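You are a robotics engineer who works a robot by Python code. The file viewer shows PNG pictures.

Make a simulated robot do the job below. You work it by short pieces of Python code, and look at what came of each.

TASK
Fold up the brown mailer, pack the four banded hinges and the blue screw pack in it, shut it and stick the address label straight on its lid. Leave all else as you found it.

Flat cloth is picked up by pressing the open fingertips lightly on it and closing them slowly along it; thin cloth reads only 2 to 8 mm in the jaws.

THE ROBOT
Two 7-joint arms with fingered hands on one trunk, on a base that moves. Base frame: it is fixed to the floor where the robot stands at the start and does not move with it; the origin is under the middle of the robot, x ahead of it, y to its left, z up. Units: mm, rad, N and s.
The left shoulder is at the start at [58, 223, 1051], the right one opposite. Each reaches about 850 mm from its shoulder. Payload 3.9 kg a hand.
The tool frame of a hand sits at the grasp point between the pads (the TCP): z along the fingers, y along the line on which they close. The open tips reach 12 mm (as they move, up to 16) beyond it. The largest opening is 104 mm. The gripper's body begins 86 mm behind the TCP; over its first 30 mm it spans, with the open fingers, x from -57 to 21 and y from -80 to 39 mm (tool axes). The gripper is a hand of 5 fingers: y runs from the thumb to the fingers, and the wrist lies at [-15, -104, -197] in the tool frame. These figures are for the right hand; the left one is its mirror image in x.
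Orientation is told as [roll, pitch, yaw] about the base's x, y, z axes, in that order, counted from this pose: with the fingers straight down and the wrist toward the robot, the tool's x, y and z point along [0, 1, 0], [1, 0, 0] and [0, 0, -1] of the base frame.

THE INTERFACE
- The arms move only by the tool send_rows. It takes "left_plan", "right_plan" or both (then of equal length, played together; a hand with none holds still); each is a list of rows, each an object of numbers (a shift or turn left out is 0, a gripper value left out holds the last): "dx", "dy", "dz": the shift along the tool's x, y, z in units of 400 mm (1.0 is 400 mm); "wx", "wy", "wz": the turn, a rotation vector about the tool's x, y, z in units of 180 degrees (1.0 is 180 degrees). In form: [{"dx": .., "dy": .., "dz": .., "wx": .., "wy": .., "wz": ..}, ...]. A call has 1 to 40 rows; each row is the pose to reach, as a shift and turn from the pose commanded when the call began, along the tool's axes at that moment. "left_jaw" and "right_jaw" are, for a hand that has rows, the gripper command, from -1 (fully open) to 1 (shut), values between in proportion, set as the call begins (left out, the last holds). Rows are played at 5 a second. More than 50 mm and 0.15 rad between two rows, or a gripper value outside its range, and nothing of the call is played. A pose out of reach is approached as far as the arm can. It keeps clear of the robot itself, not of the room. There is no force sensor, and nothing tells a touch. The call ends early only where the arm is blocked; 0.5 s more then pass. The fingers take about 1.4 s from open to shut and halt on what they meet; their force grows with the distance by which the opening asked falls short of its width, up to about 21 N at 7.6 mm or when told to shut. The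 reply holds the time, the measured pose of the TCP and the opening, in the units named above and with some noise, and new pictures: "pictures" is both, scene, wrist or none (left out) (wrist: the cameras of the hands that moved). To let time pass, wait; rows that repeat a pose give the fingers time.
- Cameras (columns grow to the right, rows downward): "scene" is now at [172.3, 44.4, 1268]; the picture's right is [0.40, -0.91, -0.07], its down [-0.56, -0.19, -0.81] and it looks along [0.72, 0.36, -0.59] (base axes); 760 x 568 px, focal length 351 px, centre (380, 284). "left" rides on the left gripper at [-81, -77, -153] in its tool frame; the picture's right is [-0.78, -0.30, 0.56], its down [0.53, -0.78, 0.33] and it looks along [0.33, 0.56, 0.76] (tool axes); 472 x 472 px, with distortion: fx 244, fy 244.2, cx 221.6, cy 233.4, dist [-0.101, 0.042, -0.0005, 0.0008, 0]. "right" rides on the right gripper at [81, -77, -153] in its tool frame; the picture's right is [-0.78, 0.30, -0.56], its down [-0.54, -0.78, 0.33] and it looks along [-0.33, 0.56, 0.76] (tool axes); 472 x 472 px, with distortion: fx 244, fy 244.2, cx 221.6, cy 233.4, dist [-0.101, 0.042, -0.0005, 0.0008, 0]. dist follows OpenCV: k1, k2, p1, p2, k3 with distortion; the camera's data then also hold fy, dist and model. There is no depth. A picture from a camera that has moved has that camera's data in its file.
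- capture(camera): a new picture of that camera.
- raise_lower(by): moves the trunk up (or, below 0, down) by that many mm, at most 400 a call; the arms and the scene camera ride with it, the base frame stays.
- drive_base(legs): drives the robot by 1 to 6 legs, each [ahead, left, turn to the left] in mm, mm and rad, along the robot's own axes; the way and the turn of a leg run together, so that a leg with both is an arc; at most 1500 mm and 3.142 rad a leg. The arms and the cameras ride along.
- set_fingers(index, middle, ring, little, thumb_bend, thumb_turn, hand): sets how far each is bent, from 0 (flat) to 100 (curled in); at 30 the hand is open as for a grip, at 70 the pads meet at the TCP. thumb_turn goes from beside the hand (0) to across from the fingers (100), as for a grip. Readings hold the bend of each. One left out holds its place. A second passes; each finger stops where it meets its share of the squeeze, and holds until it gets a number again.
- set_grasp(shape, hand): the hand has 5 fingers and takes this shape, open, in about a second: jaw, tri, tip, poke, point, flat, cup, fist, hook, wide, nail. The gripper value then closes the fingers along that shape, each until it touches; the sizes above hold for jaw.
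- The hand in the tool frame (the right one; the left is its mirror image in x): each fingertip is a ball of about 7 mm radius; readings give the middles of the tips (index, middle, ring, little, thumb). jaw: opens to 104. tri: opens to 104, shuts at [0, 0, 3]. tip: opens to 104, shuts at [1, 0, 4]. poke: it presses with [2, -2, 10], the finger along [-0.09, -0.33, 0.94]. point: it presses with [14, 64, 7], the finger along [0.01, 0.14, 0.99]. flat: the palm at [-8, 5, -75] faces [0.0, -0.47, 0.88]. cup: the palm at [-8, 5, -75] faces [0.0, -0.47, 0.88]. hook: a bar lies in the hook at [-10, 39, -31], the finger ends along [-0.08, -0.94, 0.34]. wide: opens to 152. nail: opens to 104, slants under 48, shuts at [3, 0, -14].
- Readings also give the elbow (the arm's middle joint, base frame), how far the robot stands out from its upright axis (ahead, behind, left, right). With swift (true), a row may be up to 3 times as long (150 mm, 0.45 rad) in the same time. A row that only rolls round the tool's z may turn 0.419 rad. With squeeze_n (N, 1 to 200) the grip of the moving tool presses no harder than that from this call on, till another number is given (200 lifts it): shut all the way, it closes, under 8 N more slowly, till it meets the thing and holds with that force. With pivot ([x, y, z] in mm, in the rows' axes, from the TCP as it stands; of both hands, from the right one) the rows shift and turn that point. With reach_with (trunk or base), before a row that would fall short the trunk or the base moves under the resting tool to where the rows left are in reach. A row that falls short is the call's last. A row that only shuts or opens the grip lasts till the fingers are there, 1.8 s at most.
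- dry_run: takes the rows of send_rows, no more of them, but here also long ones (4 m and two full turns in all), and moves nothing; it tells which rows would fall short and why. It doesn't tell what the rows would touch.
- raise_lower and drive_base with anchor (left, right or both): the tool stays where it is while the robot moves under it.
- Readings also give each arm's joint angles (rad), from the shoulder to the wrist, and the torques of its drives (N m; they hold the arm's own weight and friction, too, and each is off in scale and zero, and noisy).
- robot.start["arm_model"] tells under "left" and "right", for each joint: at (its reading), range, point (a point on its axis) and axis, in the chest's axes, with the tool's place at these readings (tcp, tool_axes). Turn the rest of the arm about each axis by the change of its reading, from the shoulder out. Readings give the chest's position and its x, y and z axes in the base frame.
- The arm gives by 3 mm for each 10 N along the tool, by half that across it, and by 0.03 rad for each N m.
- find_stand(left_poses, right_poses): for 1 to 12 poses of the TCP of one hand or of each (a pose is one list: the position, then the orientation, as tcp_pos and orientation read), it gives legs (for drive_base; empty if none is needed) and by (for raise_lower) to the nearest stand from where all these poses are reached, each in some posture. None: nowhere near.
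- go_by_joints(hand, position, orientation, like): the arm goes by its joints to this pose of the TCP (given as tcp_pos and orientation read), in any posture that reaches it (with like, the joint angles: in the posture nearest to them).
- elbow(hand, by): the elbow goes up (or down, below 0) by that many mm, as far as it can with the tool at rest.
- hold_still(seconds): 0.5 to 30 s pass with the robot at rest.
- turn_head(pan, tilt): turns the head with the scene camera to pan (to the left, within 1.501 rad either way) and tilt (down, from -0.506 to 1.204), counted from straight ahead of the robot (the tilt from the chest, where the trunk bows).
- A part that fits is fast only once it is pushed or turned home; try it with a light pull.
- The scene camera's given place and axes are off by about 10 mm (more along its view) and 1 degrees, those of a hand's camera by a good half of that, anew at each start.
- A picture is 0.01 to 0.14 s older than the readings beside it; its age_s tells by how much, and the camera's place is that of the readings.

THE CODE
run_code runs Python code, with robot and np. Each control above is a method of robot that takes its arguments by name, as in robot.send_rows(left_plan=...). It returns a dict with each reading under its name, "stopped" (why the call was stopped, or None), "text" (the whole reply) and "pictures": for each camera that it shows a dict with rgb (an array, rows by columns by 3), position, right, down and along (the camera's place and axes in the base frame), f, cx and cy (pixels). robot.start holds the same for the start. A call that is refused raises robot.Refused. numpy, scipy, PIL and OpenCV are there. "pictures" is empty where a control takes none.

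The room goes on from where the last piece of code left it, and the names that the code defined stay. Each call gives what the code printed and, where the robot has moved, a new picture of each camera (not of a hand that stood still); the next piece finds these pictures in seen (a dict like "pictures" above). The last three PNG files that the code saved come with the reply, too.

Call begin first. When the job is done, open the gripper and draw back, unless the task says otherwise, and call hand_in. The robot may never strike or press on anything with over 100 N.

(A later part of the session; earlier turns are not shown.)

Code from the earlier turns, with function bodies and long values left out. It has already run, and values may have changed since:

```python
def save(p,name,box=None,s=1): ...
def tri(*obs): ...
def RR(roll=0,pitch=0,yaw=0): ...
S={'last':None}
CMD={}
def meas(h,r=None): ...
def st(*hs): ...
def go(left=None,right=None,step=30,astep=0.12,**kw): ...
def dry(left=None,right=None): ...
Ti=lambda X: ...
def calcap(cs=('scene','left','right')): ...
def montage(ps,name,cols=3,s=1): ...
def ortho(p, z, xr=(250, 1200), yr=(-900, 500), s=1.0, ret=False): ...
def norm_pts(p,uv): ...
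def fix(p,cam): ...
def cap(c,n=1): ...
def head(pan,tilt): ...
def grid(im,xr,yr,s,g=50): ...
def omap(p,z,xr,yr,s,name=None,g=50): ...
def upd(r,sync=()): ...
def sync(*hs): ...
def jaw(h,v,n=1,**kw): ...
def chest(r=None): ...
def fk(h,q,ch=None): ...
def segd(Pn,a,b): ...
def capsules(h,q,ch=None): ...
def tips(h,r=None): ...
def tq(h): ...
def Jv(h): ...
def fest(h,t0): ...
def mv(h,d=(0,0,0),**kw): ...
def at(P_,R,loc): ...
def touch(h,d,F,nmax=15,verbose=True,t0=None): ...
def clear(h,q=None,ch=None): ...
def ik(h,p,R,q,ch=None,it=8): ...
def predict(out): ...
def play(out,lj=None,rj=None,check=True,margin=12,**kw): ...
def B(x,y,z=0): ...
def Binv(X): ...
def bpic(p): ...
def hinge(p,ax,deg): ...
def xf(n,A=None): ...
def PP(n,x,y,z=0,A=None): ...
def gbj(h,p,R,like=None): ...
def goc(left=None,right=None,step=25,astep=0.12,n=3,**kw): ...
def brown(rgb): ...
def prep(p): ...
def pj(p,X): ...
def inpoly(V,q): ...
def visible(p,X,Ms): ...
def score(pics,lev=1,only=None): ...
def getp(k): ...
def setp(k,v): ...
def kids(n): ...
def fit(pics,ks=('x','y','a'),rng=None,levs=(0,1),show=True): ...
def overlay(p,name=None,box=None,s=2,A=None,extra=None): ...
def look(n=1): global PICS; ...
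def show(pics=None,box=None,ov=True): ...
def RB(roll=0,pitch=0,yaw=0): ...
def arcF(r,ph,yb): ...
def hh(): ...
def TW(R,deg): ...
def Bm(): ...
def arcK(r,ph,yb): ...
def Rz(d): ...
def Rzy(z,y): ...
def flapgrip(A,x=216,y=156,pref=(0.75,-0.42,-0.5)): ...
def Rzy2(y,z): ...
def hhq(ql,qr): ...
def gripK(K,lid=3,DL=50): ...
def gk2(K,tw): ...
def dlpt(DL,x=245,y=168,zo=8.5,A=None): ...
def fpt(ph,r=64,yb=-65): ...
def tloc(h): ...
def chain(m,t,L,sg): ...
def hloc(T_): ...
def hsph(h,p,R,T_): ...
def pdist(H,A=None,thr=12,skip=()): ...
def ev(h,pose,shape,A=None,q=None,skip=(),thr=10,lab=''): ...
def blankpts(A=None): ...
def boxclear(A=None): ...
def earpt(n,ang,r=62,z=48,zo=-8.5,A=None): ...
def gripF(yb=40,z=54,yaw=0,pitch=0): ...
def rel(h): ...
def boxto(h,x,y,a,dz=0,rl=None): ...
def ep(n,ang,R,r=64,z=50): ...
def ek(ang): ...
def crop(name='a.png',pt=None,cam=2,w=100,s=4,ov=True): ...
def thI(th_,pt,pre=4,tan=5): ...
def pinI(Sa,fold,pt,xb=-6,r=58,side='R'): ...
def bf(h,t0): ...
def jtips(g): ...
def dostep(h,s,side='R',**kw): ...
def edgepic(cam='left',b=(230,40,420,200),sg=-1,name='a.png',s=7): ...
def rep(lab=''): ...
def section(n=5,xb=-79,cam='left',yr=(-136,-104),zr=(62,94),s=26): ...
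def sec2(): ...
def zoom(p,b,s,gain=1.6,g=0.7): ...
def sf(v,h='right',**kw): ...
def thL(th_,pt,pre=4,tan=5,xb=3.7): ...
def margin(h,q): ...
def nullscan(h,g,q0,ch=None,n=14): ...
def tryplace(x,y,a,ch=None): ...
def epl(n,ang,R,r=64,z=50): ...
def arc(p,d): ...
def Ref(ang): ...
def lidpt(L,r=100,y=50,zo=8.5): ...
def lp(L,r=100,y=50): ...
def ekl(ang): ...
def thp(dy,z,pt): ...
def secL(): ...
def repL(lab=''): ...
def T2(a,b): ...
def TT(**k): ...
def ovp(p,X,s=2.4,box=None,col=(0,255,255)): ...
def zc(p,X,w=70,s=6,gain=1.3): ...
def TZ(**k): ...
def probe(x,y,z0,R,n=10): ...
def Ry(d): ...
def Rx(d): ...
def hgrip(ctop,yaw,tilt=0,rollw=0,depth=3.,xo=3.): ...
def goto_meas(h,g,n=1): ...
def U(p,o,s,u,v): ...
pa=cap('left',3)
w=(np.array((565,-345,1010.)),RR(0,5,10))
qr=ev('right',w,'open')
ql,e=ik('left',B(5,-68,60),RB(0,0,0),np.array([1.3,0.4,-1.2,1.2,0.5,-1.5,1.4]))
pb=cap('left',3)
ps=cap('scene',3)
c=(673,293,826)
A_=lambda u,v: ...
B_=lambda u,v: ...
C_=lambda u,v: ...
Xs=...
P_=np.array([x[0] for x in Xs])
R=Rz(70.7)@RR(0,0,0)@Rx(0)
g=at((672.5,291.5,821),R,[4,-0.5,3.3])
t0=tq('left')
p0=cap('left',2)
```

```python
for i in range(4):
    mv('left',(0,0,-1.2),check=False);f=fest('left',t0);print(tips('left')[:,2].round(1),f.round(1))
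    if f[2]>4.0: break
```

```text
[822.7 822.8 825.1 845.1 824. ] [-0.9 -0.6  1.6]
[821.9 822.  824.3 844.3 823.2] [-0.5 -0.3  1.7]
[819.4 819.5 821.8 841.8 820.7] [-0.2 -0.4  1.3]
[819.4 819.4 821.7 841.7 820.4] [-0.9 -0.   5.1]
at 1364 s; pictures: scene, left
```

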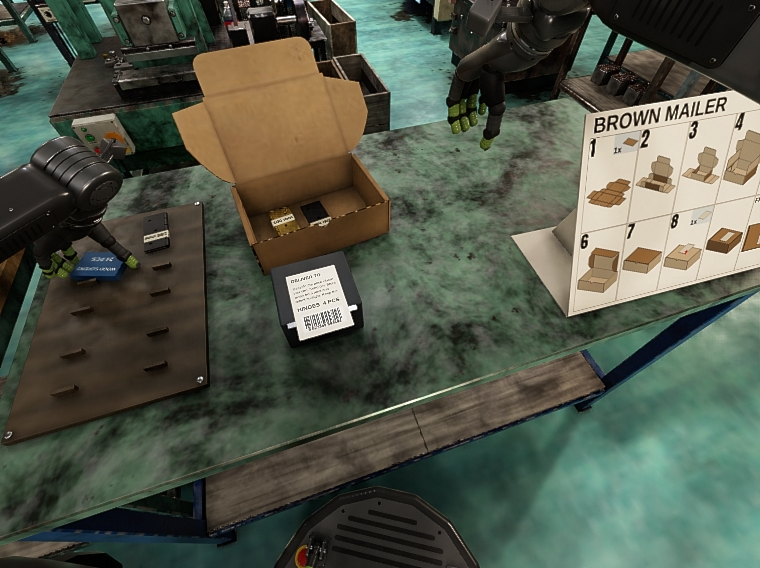

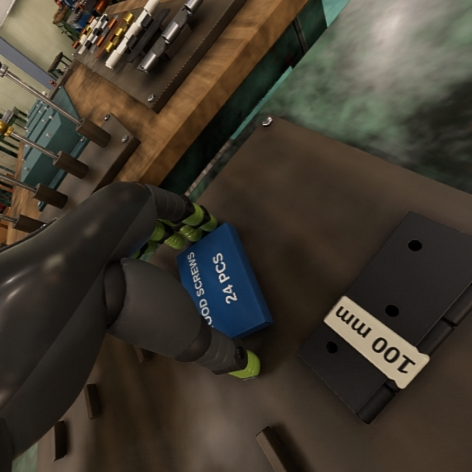

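```python
mv('left',(0,0,1.0),check=False)
w=jaw('left',1,2,squeeze_n=7);print(w,S['last']['left_fingertips'],tips('left')[:,2].round(1))
p0=cap('left',2)
if w>72:
    w=jaw('left',1,2,squeeze_n=10);print(w);t0=tq('left')
    for d in (4,6,12):
        if w>71:
            mv('left',(0.3*d/4,0,d),step=4);w=S['last']['left_width'];print(w,fest('left',t0).round(1),tips('left')[:,2].round(1))
p2=cap('left',2);montage([zoom(p0,(100,100,380,380),3,1.5),zoom(p2,(100,100,380,380),3,1.5)],'a.png',2)
```

```text
76.0 [[-6.0, 45.1, 3.6], [10.9, 45.2, 2.7], [26.6, 45.6, 0.1], [43.5, 44.7, -13.5], [-0.4, -47.8, 2.5]] [820.2 821.1 823.8 837.4 820.7]
76.2
75.9 [ 0.6  0.4 -2. ] [824.  823.6 827.6 838.8 824. ]
75.9 [ 0.9  0.3 -2.3] [829.7 829.3 833.3 844.3 829.7]
75.9 [ 0.6  0.5 -3.7] [841.8 841.4 845.4 856.4 841.8]
at 1369 s; pictures: scene, left, a.png
```

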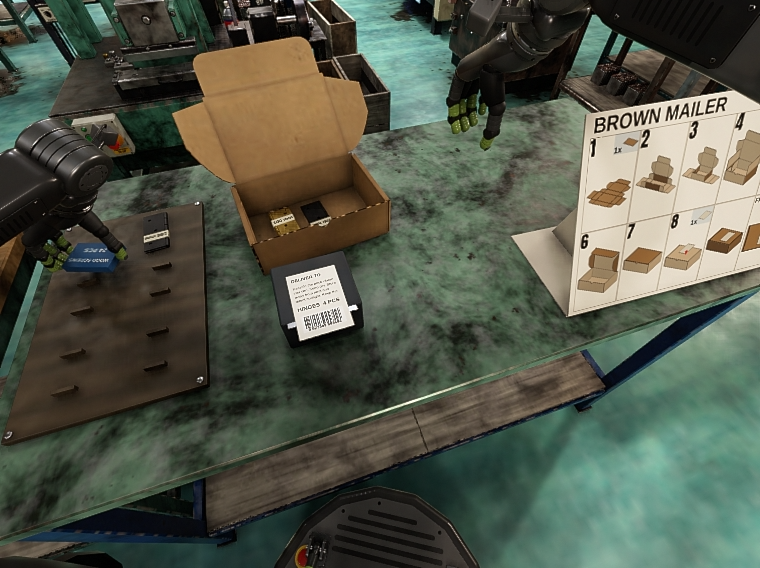

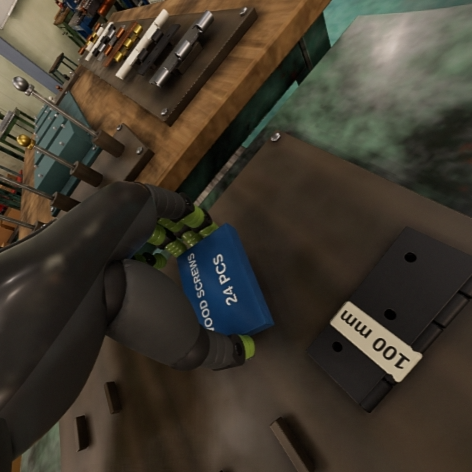

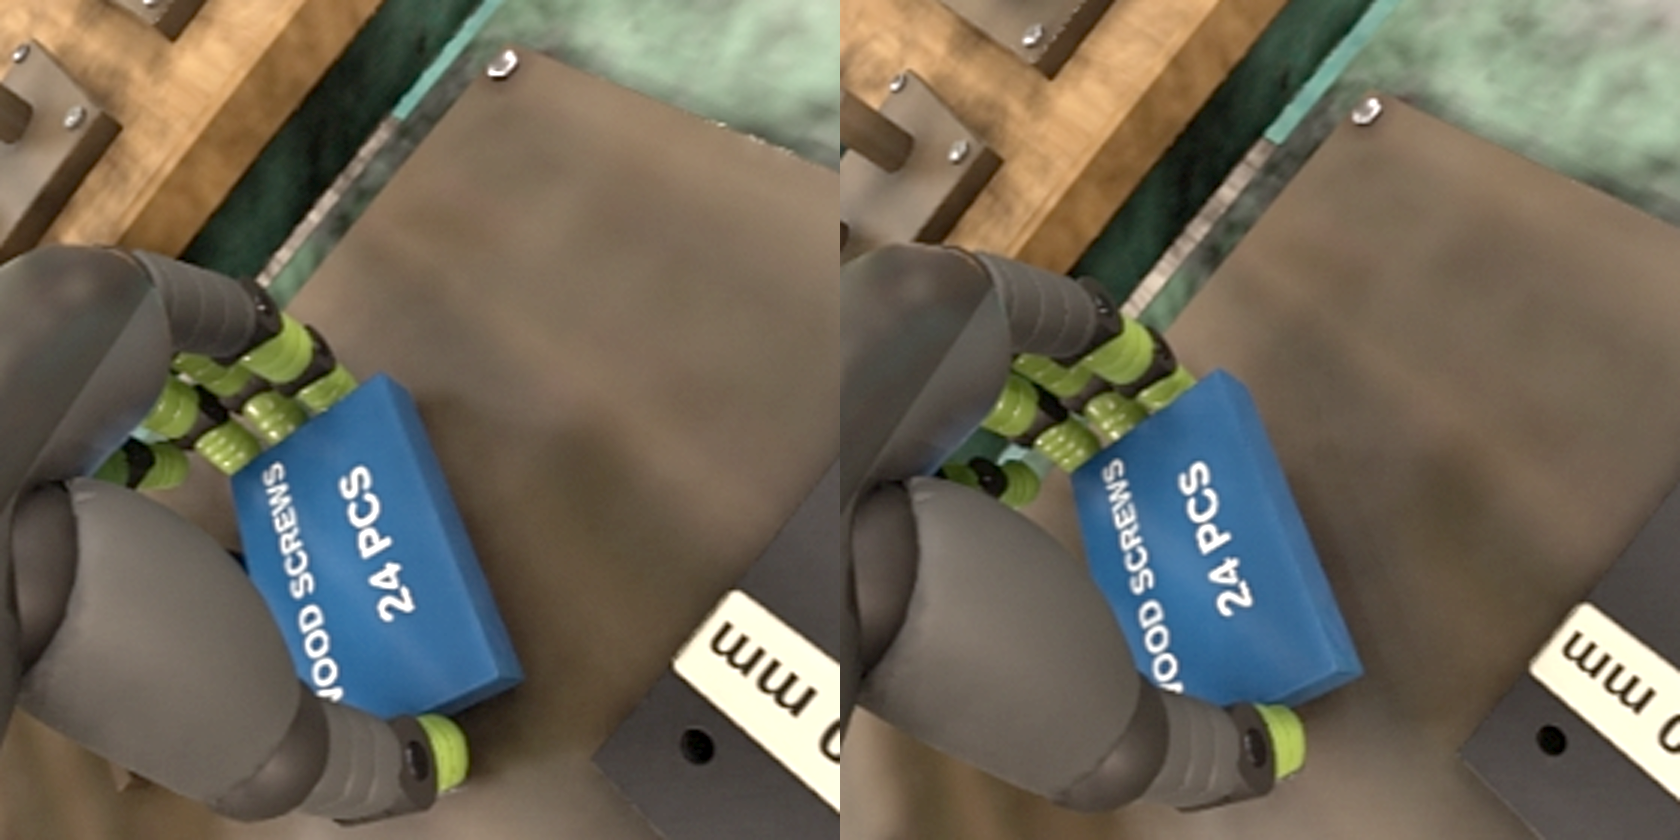

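```python
R=RB(0,0,0)
for w in [(B(0,110,135),R),(B(2,-24,125),R),(B(4,-24,28),R)]: q=ev('left',w,jtips(-0.6),thr=25)
goc(left=[(CMD['left'][0]+[0,0,30],None),((620,200,920),RR(0,0,30)),(B(-5,150,135),R),(B(0,-24,125),R),(B(4,-24,50),R)],step=17,astep=0.08)
print(S['last']['left_width'],Binv(meas('left')[0]),hh())
look(1);show(box=(140,20,440,300))
```

```text
left [655.  16. 933.] e0.000 [ 1.3  0.9 -1.   1.8  0.8 -1.8  1.3] [359 150 141] {}
 left [ 675. -116.  923.] e0.001 [ 1.4  0.5 -1.1  1.4  0.6 -1.8  1.3] [244 130 143] {}
 left [ 676. -116.  826.] e0.000 [ 1.3  0.5 -1.2  1.4  0.6 -1.6  1.4] [250  75  71] {'base': (15, 11), 'K': (16, 1), 'table': (17, 11)}
76.8 [  4.421 -24.146  47.656] 97
at 1383 s; pictures: scene, left, a.png, b.png
```

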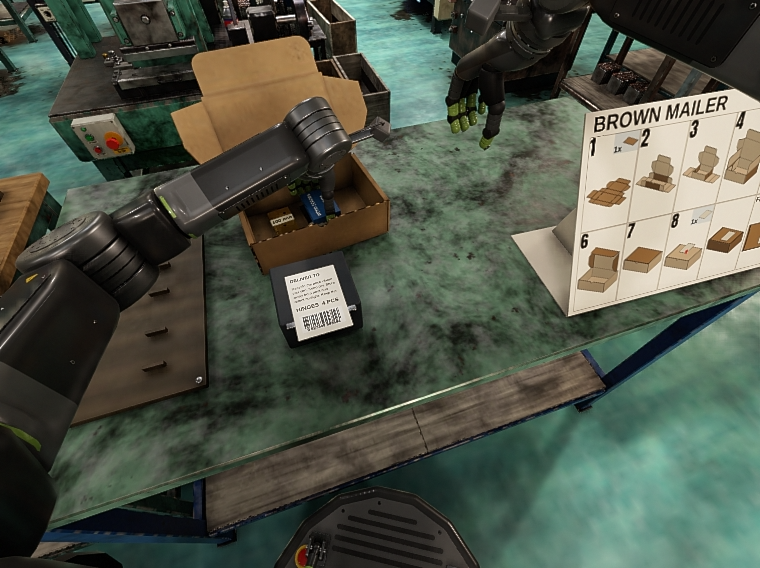

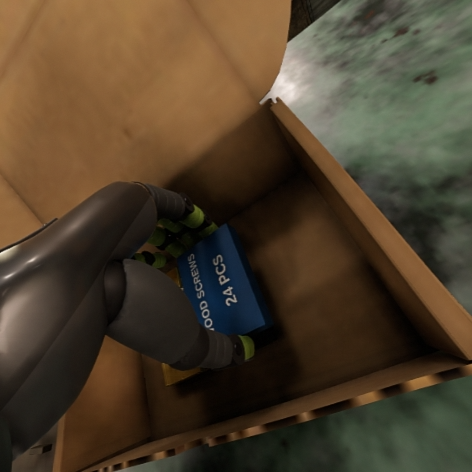

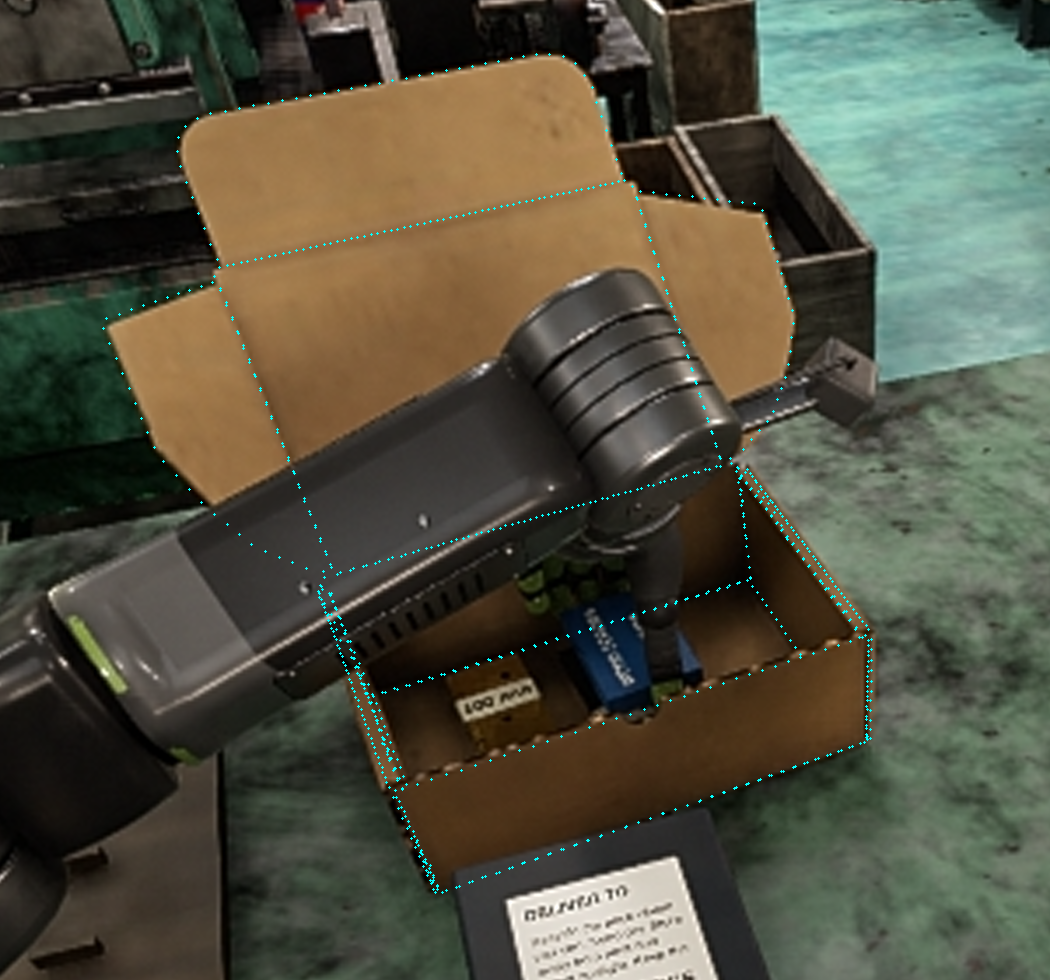

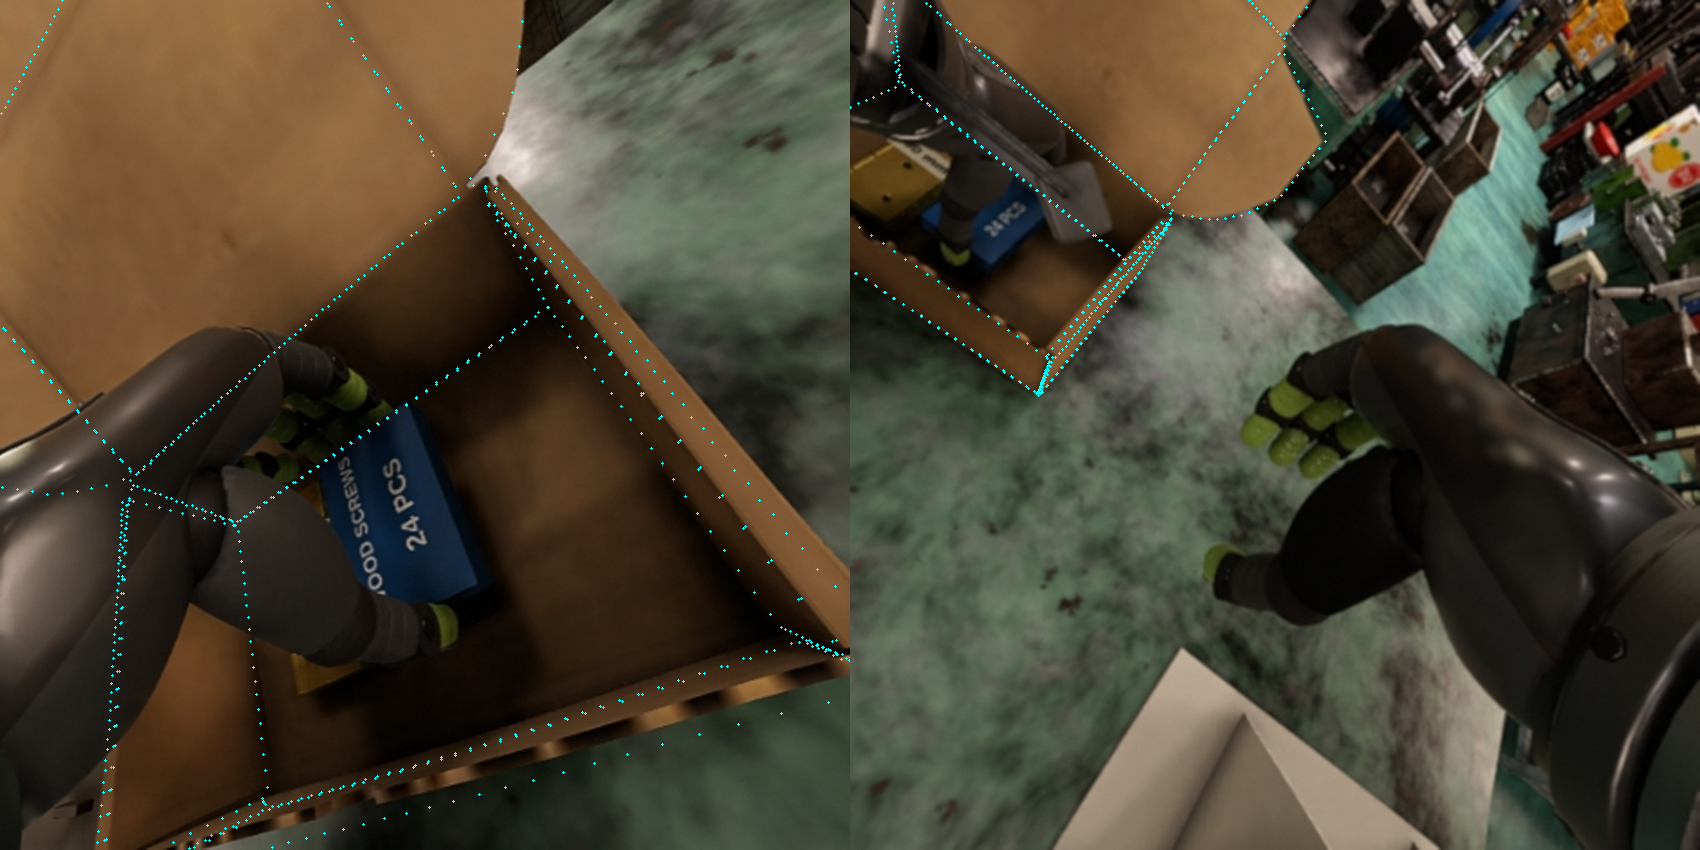

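```python
go(left=(B(6,-23,33),R),step=8)
t=touch('left',(0,0,-1.5),3.0,8)
print(Binv(meas('left')[0]),S['last']['left_width'])
mv('left',(0,0,2),check=False)
print(jaw('left',-0.7,3))
go(left=(B(5,-23,60),R),step=10)
p1=cap('left',2)
goc(left=[(B(0,-20,125),R),(B(-5,150,135),RB(0,0,-30)),((680,190,900),RR(0,0,-84))],step=25,astep=0.13)
save(zoom(p1,(60,60,420,420),2.5,1.5),'a.png');pr=cap('right',2);save(zoom(pr,(0,0,240,240),3.5,1.3),'b.png')
```

```text
[ 678.339 -114.85   829.944] [824.9 825.3 828.4 841.3 826. ] [-0.3 -0.1 -0.3]
  [ 678.339 -114.85   828.444] [823.3 823.7 826.8 839.7 825.6] [-0.1  0.1 -0.7]
  [ 678.339 -114.85   826.944] [823.  823.4 826.5 839.4 825.1] [-0.7  0.1  0.6]
  [ 678.339 -114.85   825.444] [821.1 821.5 824.6 837.5 823.2] [-0.1  0.4  0.3]
  [ 678.339 -114.85   823.944] [818.9 819.3 822.4 835.3 821.2] [ 0.1 -0.5 -0.1]
  [ 678.339 -114.85   822.444] [818.1 818.4 821.5 834.4 820. ] [-0.3  0.6  3.4]
[  6.804 -22.945  23.756] 75.9
88.4
at 1398 s; pictures: scene, left, a.png, b.png
```

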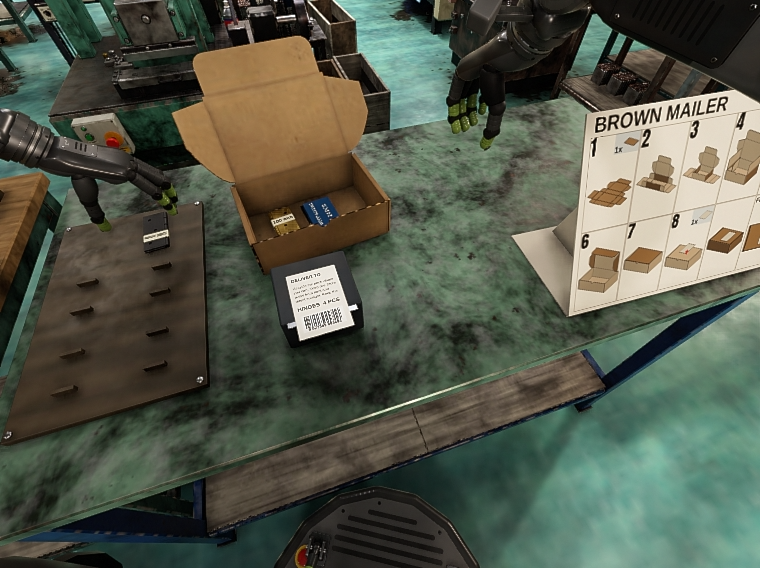

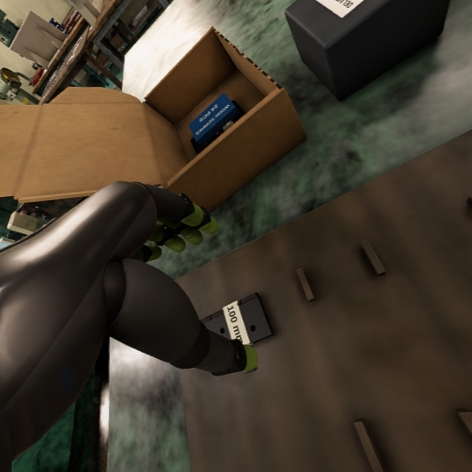

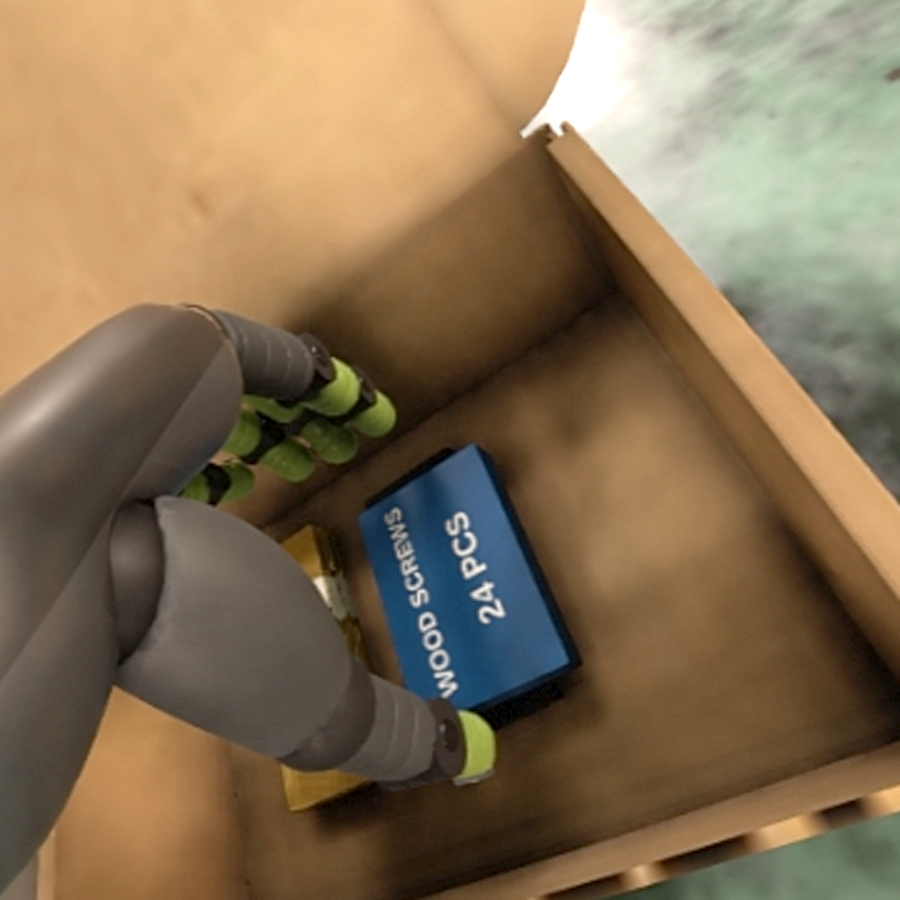

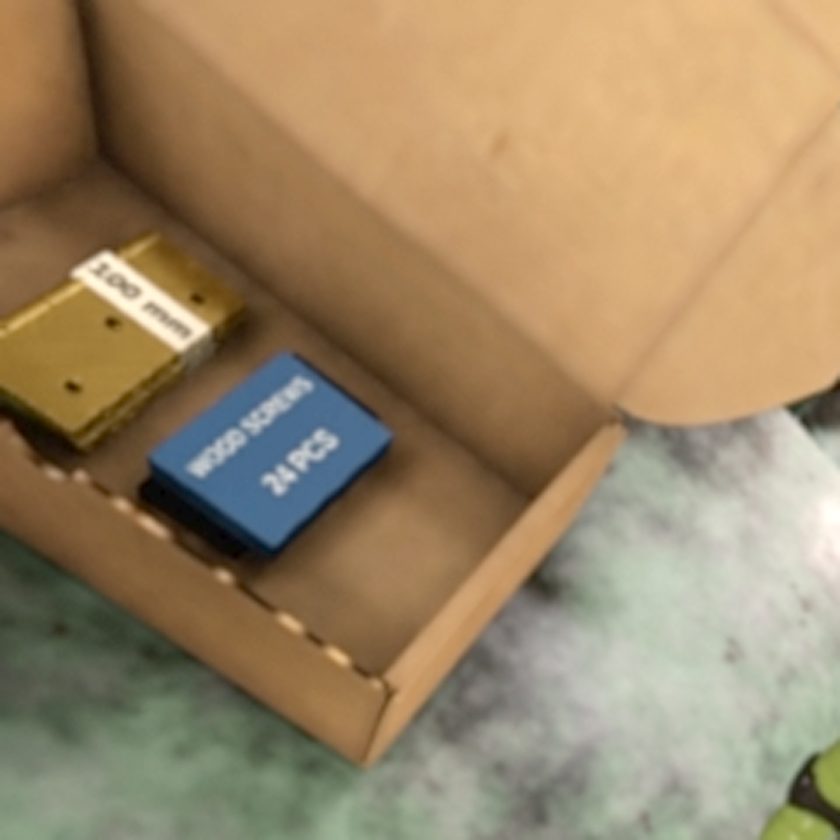

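```python
upd(robot.set_grasp(shape='nail',hand='left'),());print(jaw('left',0.01,4,squeeze_n=8),S['last']['left_fingertips'])
R=Rz(4.4)@Rx(-1.2)@RR(0,0,-90);NL=np.array([0,-0.8,-12.5]);g=at((706.5,203.5,820),R,NL)
goc(left=[(g[0]+[0,0,30],R)],step=15)
goto_meas('left',(g[0]+[0,0,10],R));t0=tq('left');print(tips('left')[[0,4]].round(1))
p0=cap('left',2);save(zoom(p0,(100,100,380,380),3,1.8),'a.png');ps=cap('scene',3);save(zc(ps,(720,205,825),45,9,1.8),'b.png');st('left')
```

```text
52.0 [[-1.2, 32.4, -12.4], [9.1, -3.9, -47.4], [24.5, -7.1, -55.8], [36.6, -7.8, -62.1], [0.9, -32.5, -12.2]]
[[707.9 172.7 830. ]
 [704.1 238.3 830. ]]
origin (np.int64(107), np.int64(188)) scale 9
left: p=[706.7 204.9 817.1] rpy=[  0.2  -0.9 -85.5] err=[1.9 0.7 0.5] rot=[ 0.4 -0.2  0.1] w=50.8 elbow=[ 414.  367. 1021.]
    q [1.054, 1.164, -0.82, 0.99, 1.918, -1.367, -1.307] bend [57.0, 93.0, 95.0, 96.0, 38.0, 100.0]
  t 1405.8 base (array([10.476,  3.527]), -0.523) chest [  17.   -0. 1099.] [-214.0, 177.0]
at 1406 s; pictures: scene, left, a.png, b.png
```

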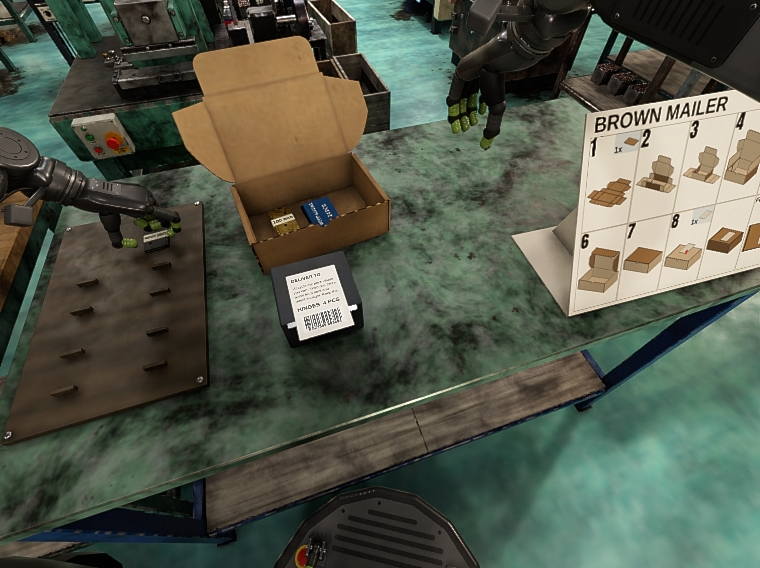

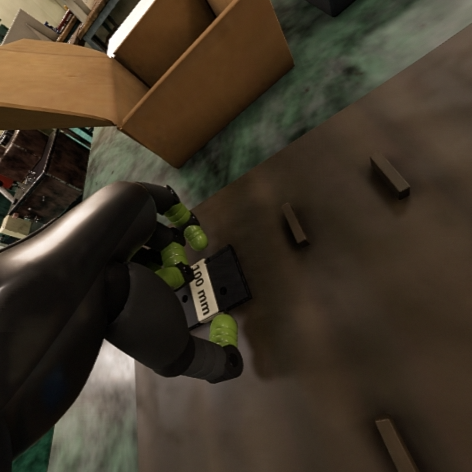

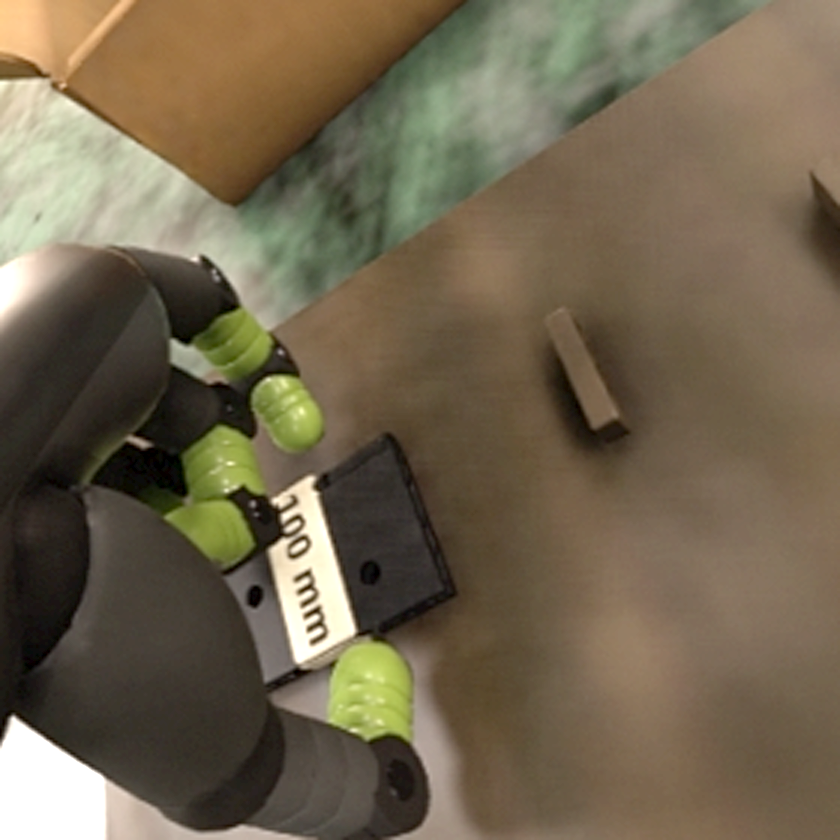

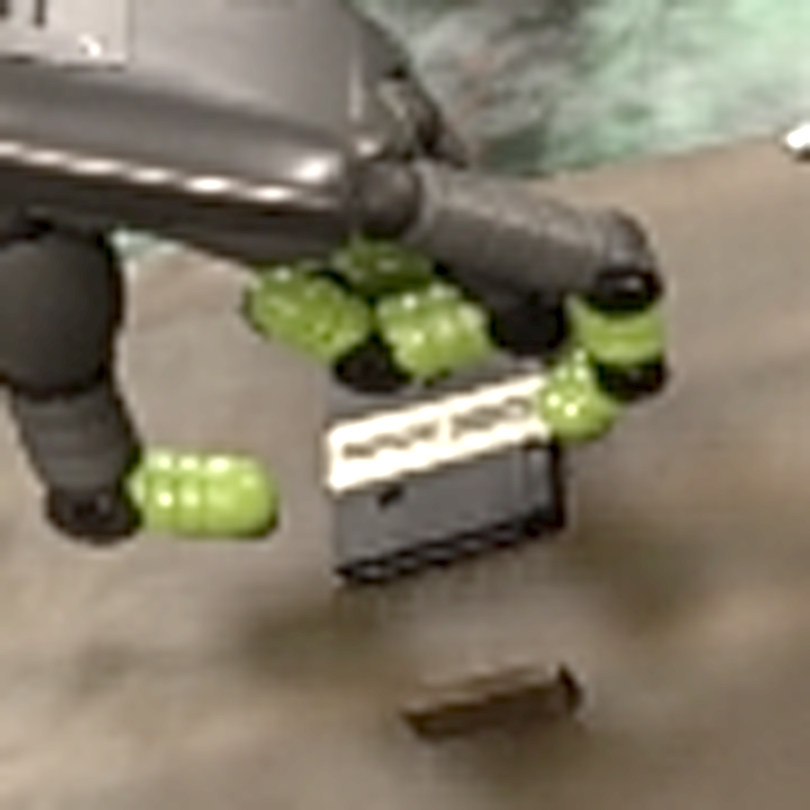

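```python
mv('left',(-1,-1.5,-6),step=3,check=False);t0=tq('left')
for i in range(9):
    mv('left',(0,0,-1.2),check=False);f=fest('left',t0);print(tips('left')[[0,4]].round(1).tolist(),f.round(1))
    if f[2]>6: break
p0=cap('left',2)
w=jaw('left',1,2,squeeze_n=8);print(w,tips('left')[[0,4]].round(1).tolist(),fest('left',t0).round(1))
p1=cap('left',2)
for d in (7,5,5):
    if w>37:
        mv('left',(0,0,d),step=5,check=False);w=S['last']['left_width'];print(w,fest('left',t0).round(1),tips('left')[[0,4]].round(1).tolist())
p2=cap('left',2);montage([zoom(p1,(100,100,380,380),3,1.8),zoom(p2,(100,100,380,380),3,1.8)],'a.png',2);ps=cap('scene',3);save(zc(ps,(720,205,825),45,9,1.8),'b.png')
```

```text
[[706.1, 170.5, 823.0], [702.2, 236.1, 823.0]] [ 0.1 -0.6 -1.5]
  low clearance left [621 241  24]
[[706.2, 170.2, 822.5], [702.3, 235.8, 822.5]] [ 0.1 -0.5 -0.9]
  low clearance left [622 241  24]
[[705.9, 171.1, 821.5], [702.0, 236.7, 821.5]] [ 0.4 -0.6  2.7]
  low clearance left [622 242  23]
[[706.0, 170.7, 821.7], [702.2, 237.2, 821.7]] [ 0.2 -1.2  2. ]
  low clearance left [622 241  22]
[[706.2, 170.7, 821.5], [701.5, 236.5, 821.9]] [-0.   0.1  5.6]
  low clearance left [622 242  23]
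[[705.7, 170.8, 821.3], [701.4, 236.8, 821.5]] [-0.4 -0.2  7.2]
  low clearance left [622 242  21]
40.5 [[706.2, 175.6, 820.4], [701.1, 231.1, 821.0]] [ 0.8 -0.1  2.1]
40.0 [ 0.7 -1.  -2.8] [[704.5, 176.4, 824.9], [699.7, 230.5, 825.6]]
40.0 [ 1.1 -1.  -1.7] [[704.9, 176.5, 829.2], [700.0, 230.6, 829.8]]
40.0 [ 1.1 -0.9 -2.6] [[705.4, 176.2, 834.6], [700.5, 230.3, 835.2]]
origin (np.int64(107), np.int64(188)) scale 9
at 1413 s; pictures: scene, left, a.png, b.png
```

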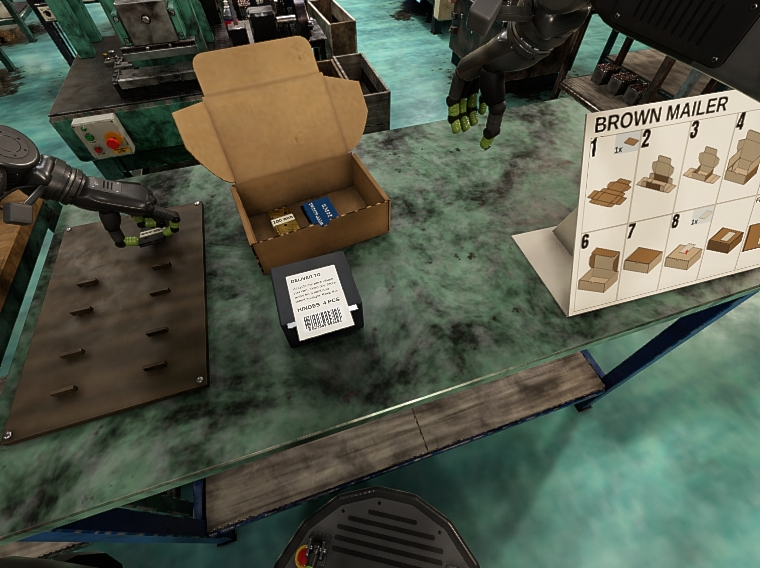

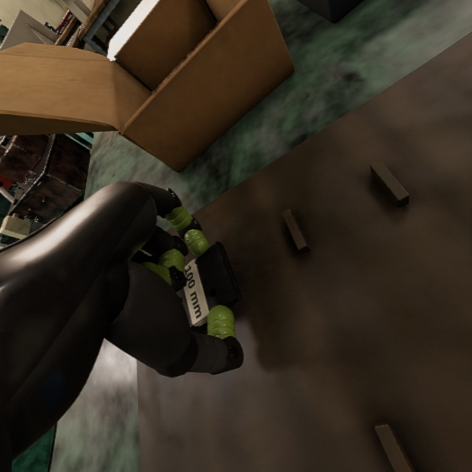

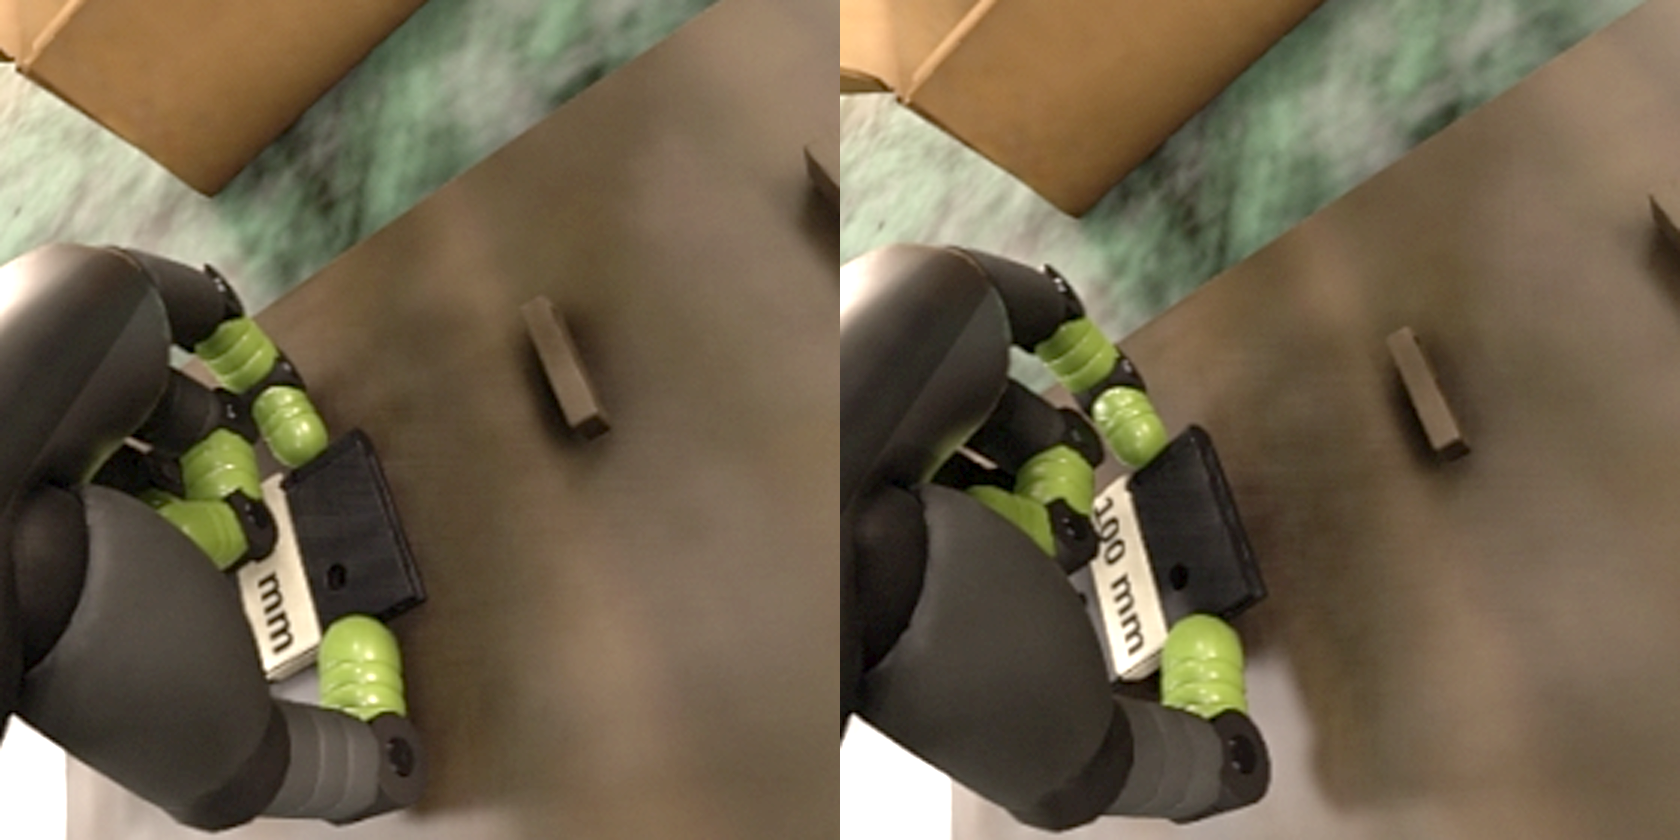

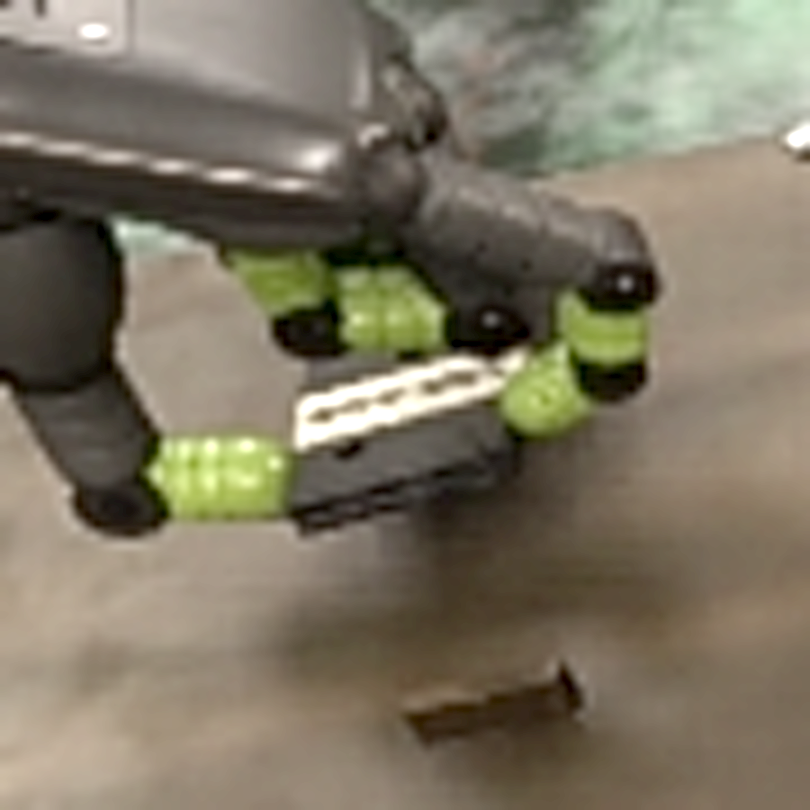

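```python
p,_=CMD['left']
go(left=[(p+[-25,-15,0],None),(p+[-72,-15,0],None)],step=7,check=False);w=S['last']['left_width'];print(w,tips('left')[[0,4]].round(1).tolist())
p1=cap('left',2)
if w>37:
    t0=tq('left')
    for i in range(3): mv('left',(0,0,-1.2),check=False);print(fest('left',t0).round(1),tips('left')[[0,4]].round(1).tolist())
p2=cap('left',2);montage([zoom(p1,(100,100,380,380),3,1.8),zoom(p2,(100,100,380,380),3,1.8)],'a.png',2);ps=cap('scene',3);save(zc(ps,(660,190,825),45,9,1.8),'b.png')
```

```text
39.7 [[632.4, 160.5, 833.7], [629.6, 215.5, 834.7]]
[-0.7  0.9  0.4] [[632.5, 160.4, 833.8], [629.6, 215.4, 834.8]]
[-0.4  0.4  0.6] [[632.0, 161.6, 831.8], [629.1, 216.5, 832.8]]
[-0.3  0.8  1.4] [[632.2, 161.6, 832.7], [628.6, 216.4, 832.4]]
origin (np.int64(115), np.int64(209)) scale 9
at 1418 s; pictures: scene, left, a.png, b.png
```

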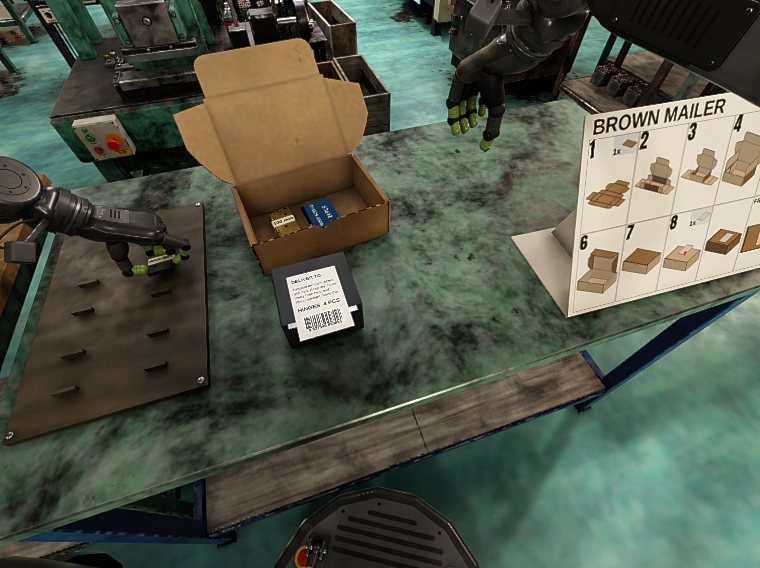

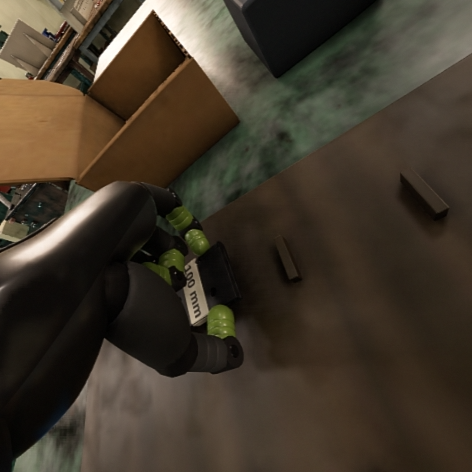

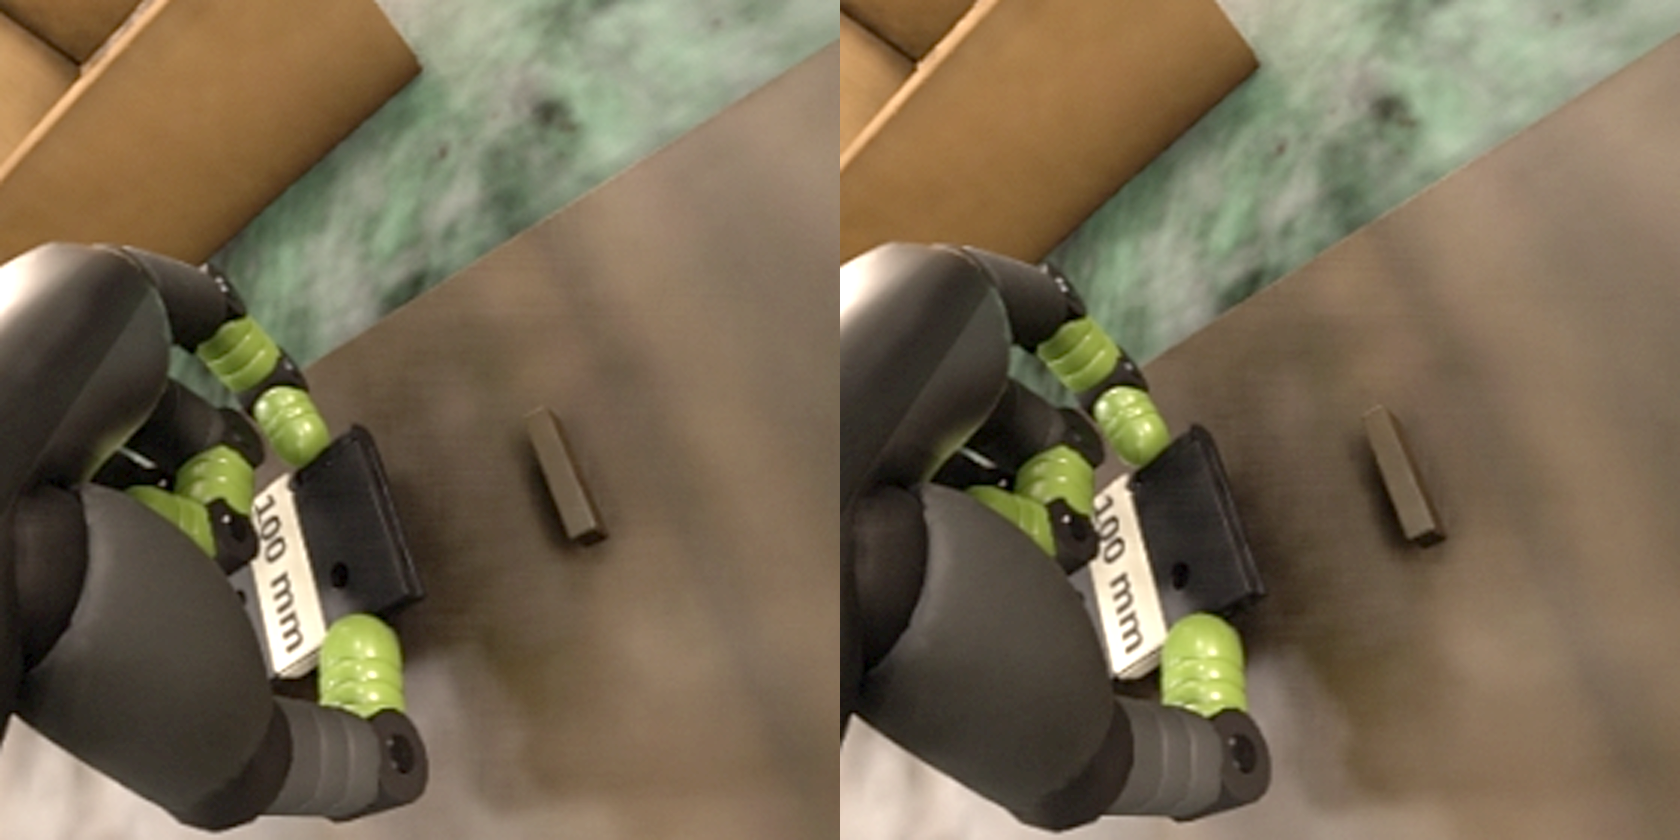

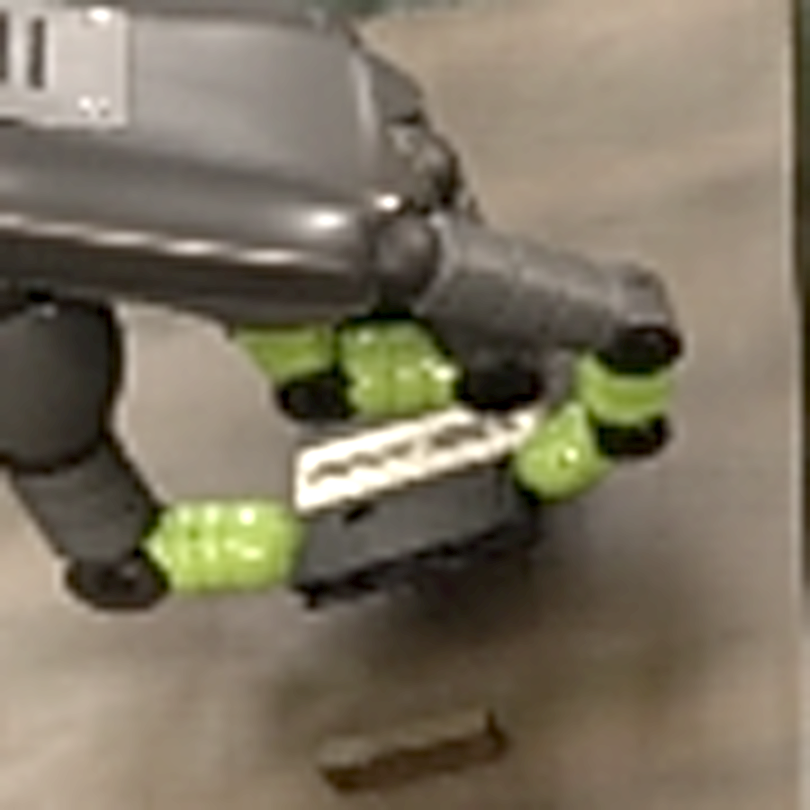

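```python
print(jaw('left',-0.1,4))
mv('left',(0,0,30),step=10)
pa=cap('left',3)
mv('left',(0,0,25),step=15)
upd(robot.set_grasp(shape='jaw',hand='left'),());print(jaw('left',-0.08,3,squeeze_n=6))
g=hgrip((663,192,826),5,8.5,0,depth=3,xo=3)
goc(left=[(g[0]+[0,0,30],g[1])],step=15)
pb=cap('left',3);ps=cap('scene',3);c=(663,192,826)
montage([zc(pa,c,100,4,2),zc(pb,c,100,4,2)],'a.png',2);save(zc(ps,c,45,9,1.8),'b.png');st('left')
```

```text
57.3
56.1
origin (np.int64(103), np.int64(209)) scale 4
origin (np.int64(130), np.int64(193)) scale 4
origin (np.int64(113), np.int64(208)) scale 9
left: p=[661.  190.2 855.6] rpy=[ -8.4  -0.1 -85. ] err=[ 0.9 -1.6 -1.5] rot=[-0.1 -0.1  0. ] w=56.1 elbow=[ 402.  385. 1034.]
    q [1.045, 1.223, -0.782, 1.152, 1.95, -1.482, -1.089] bend [48.0, 49.0, 48.0, 48.0, 49.0, 100.0]
  t 1426.2 base (array([10.476,  3.527]), -0.523) chest [  16.   -0. 1099.] [-214.0, 177.0]
at 1426 s; pictures: scene, left, a.png, b.png
```

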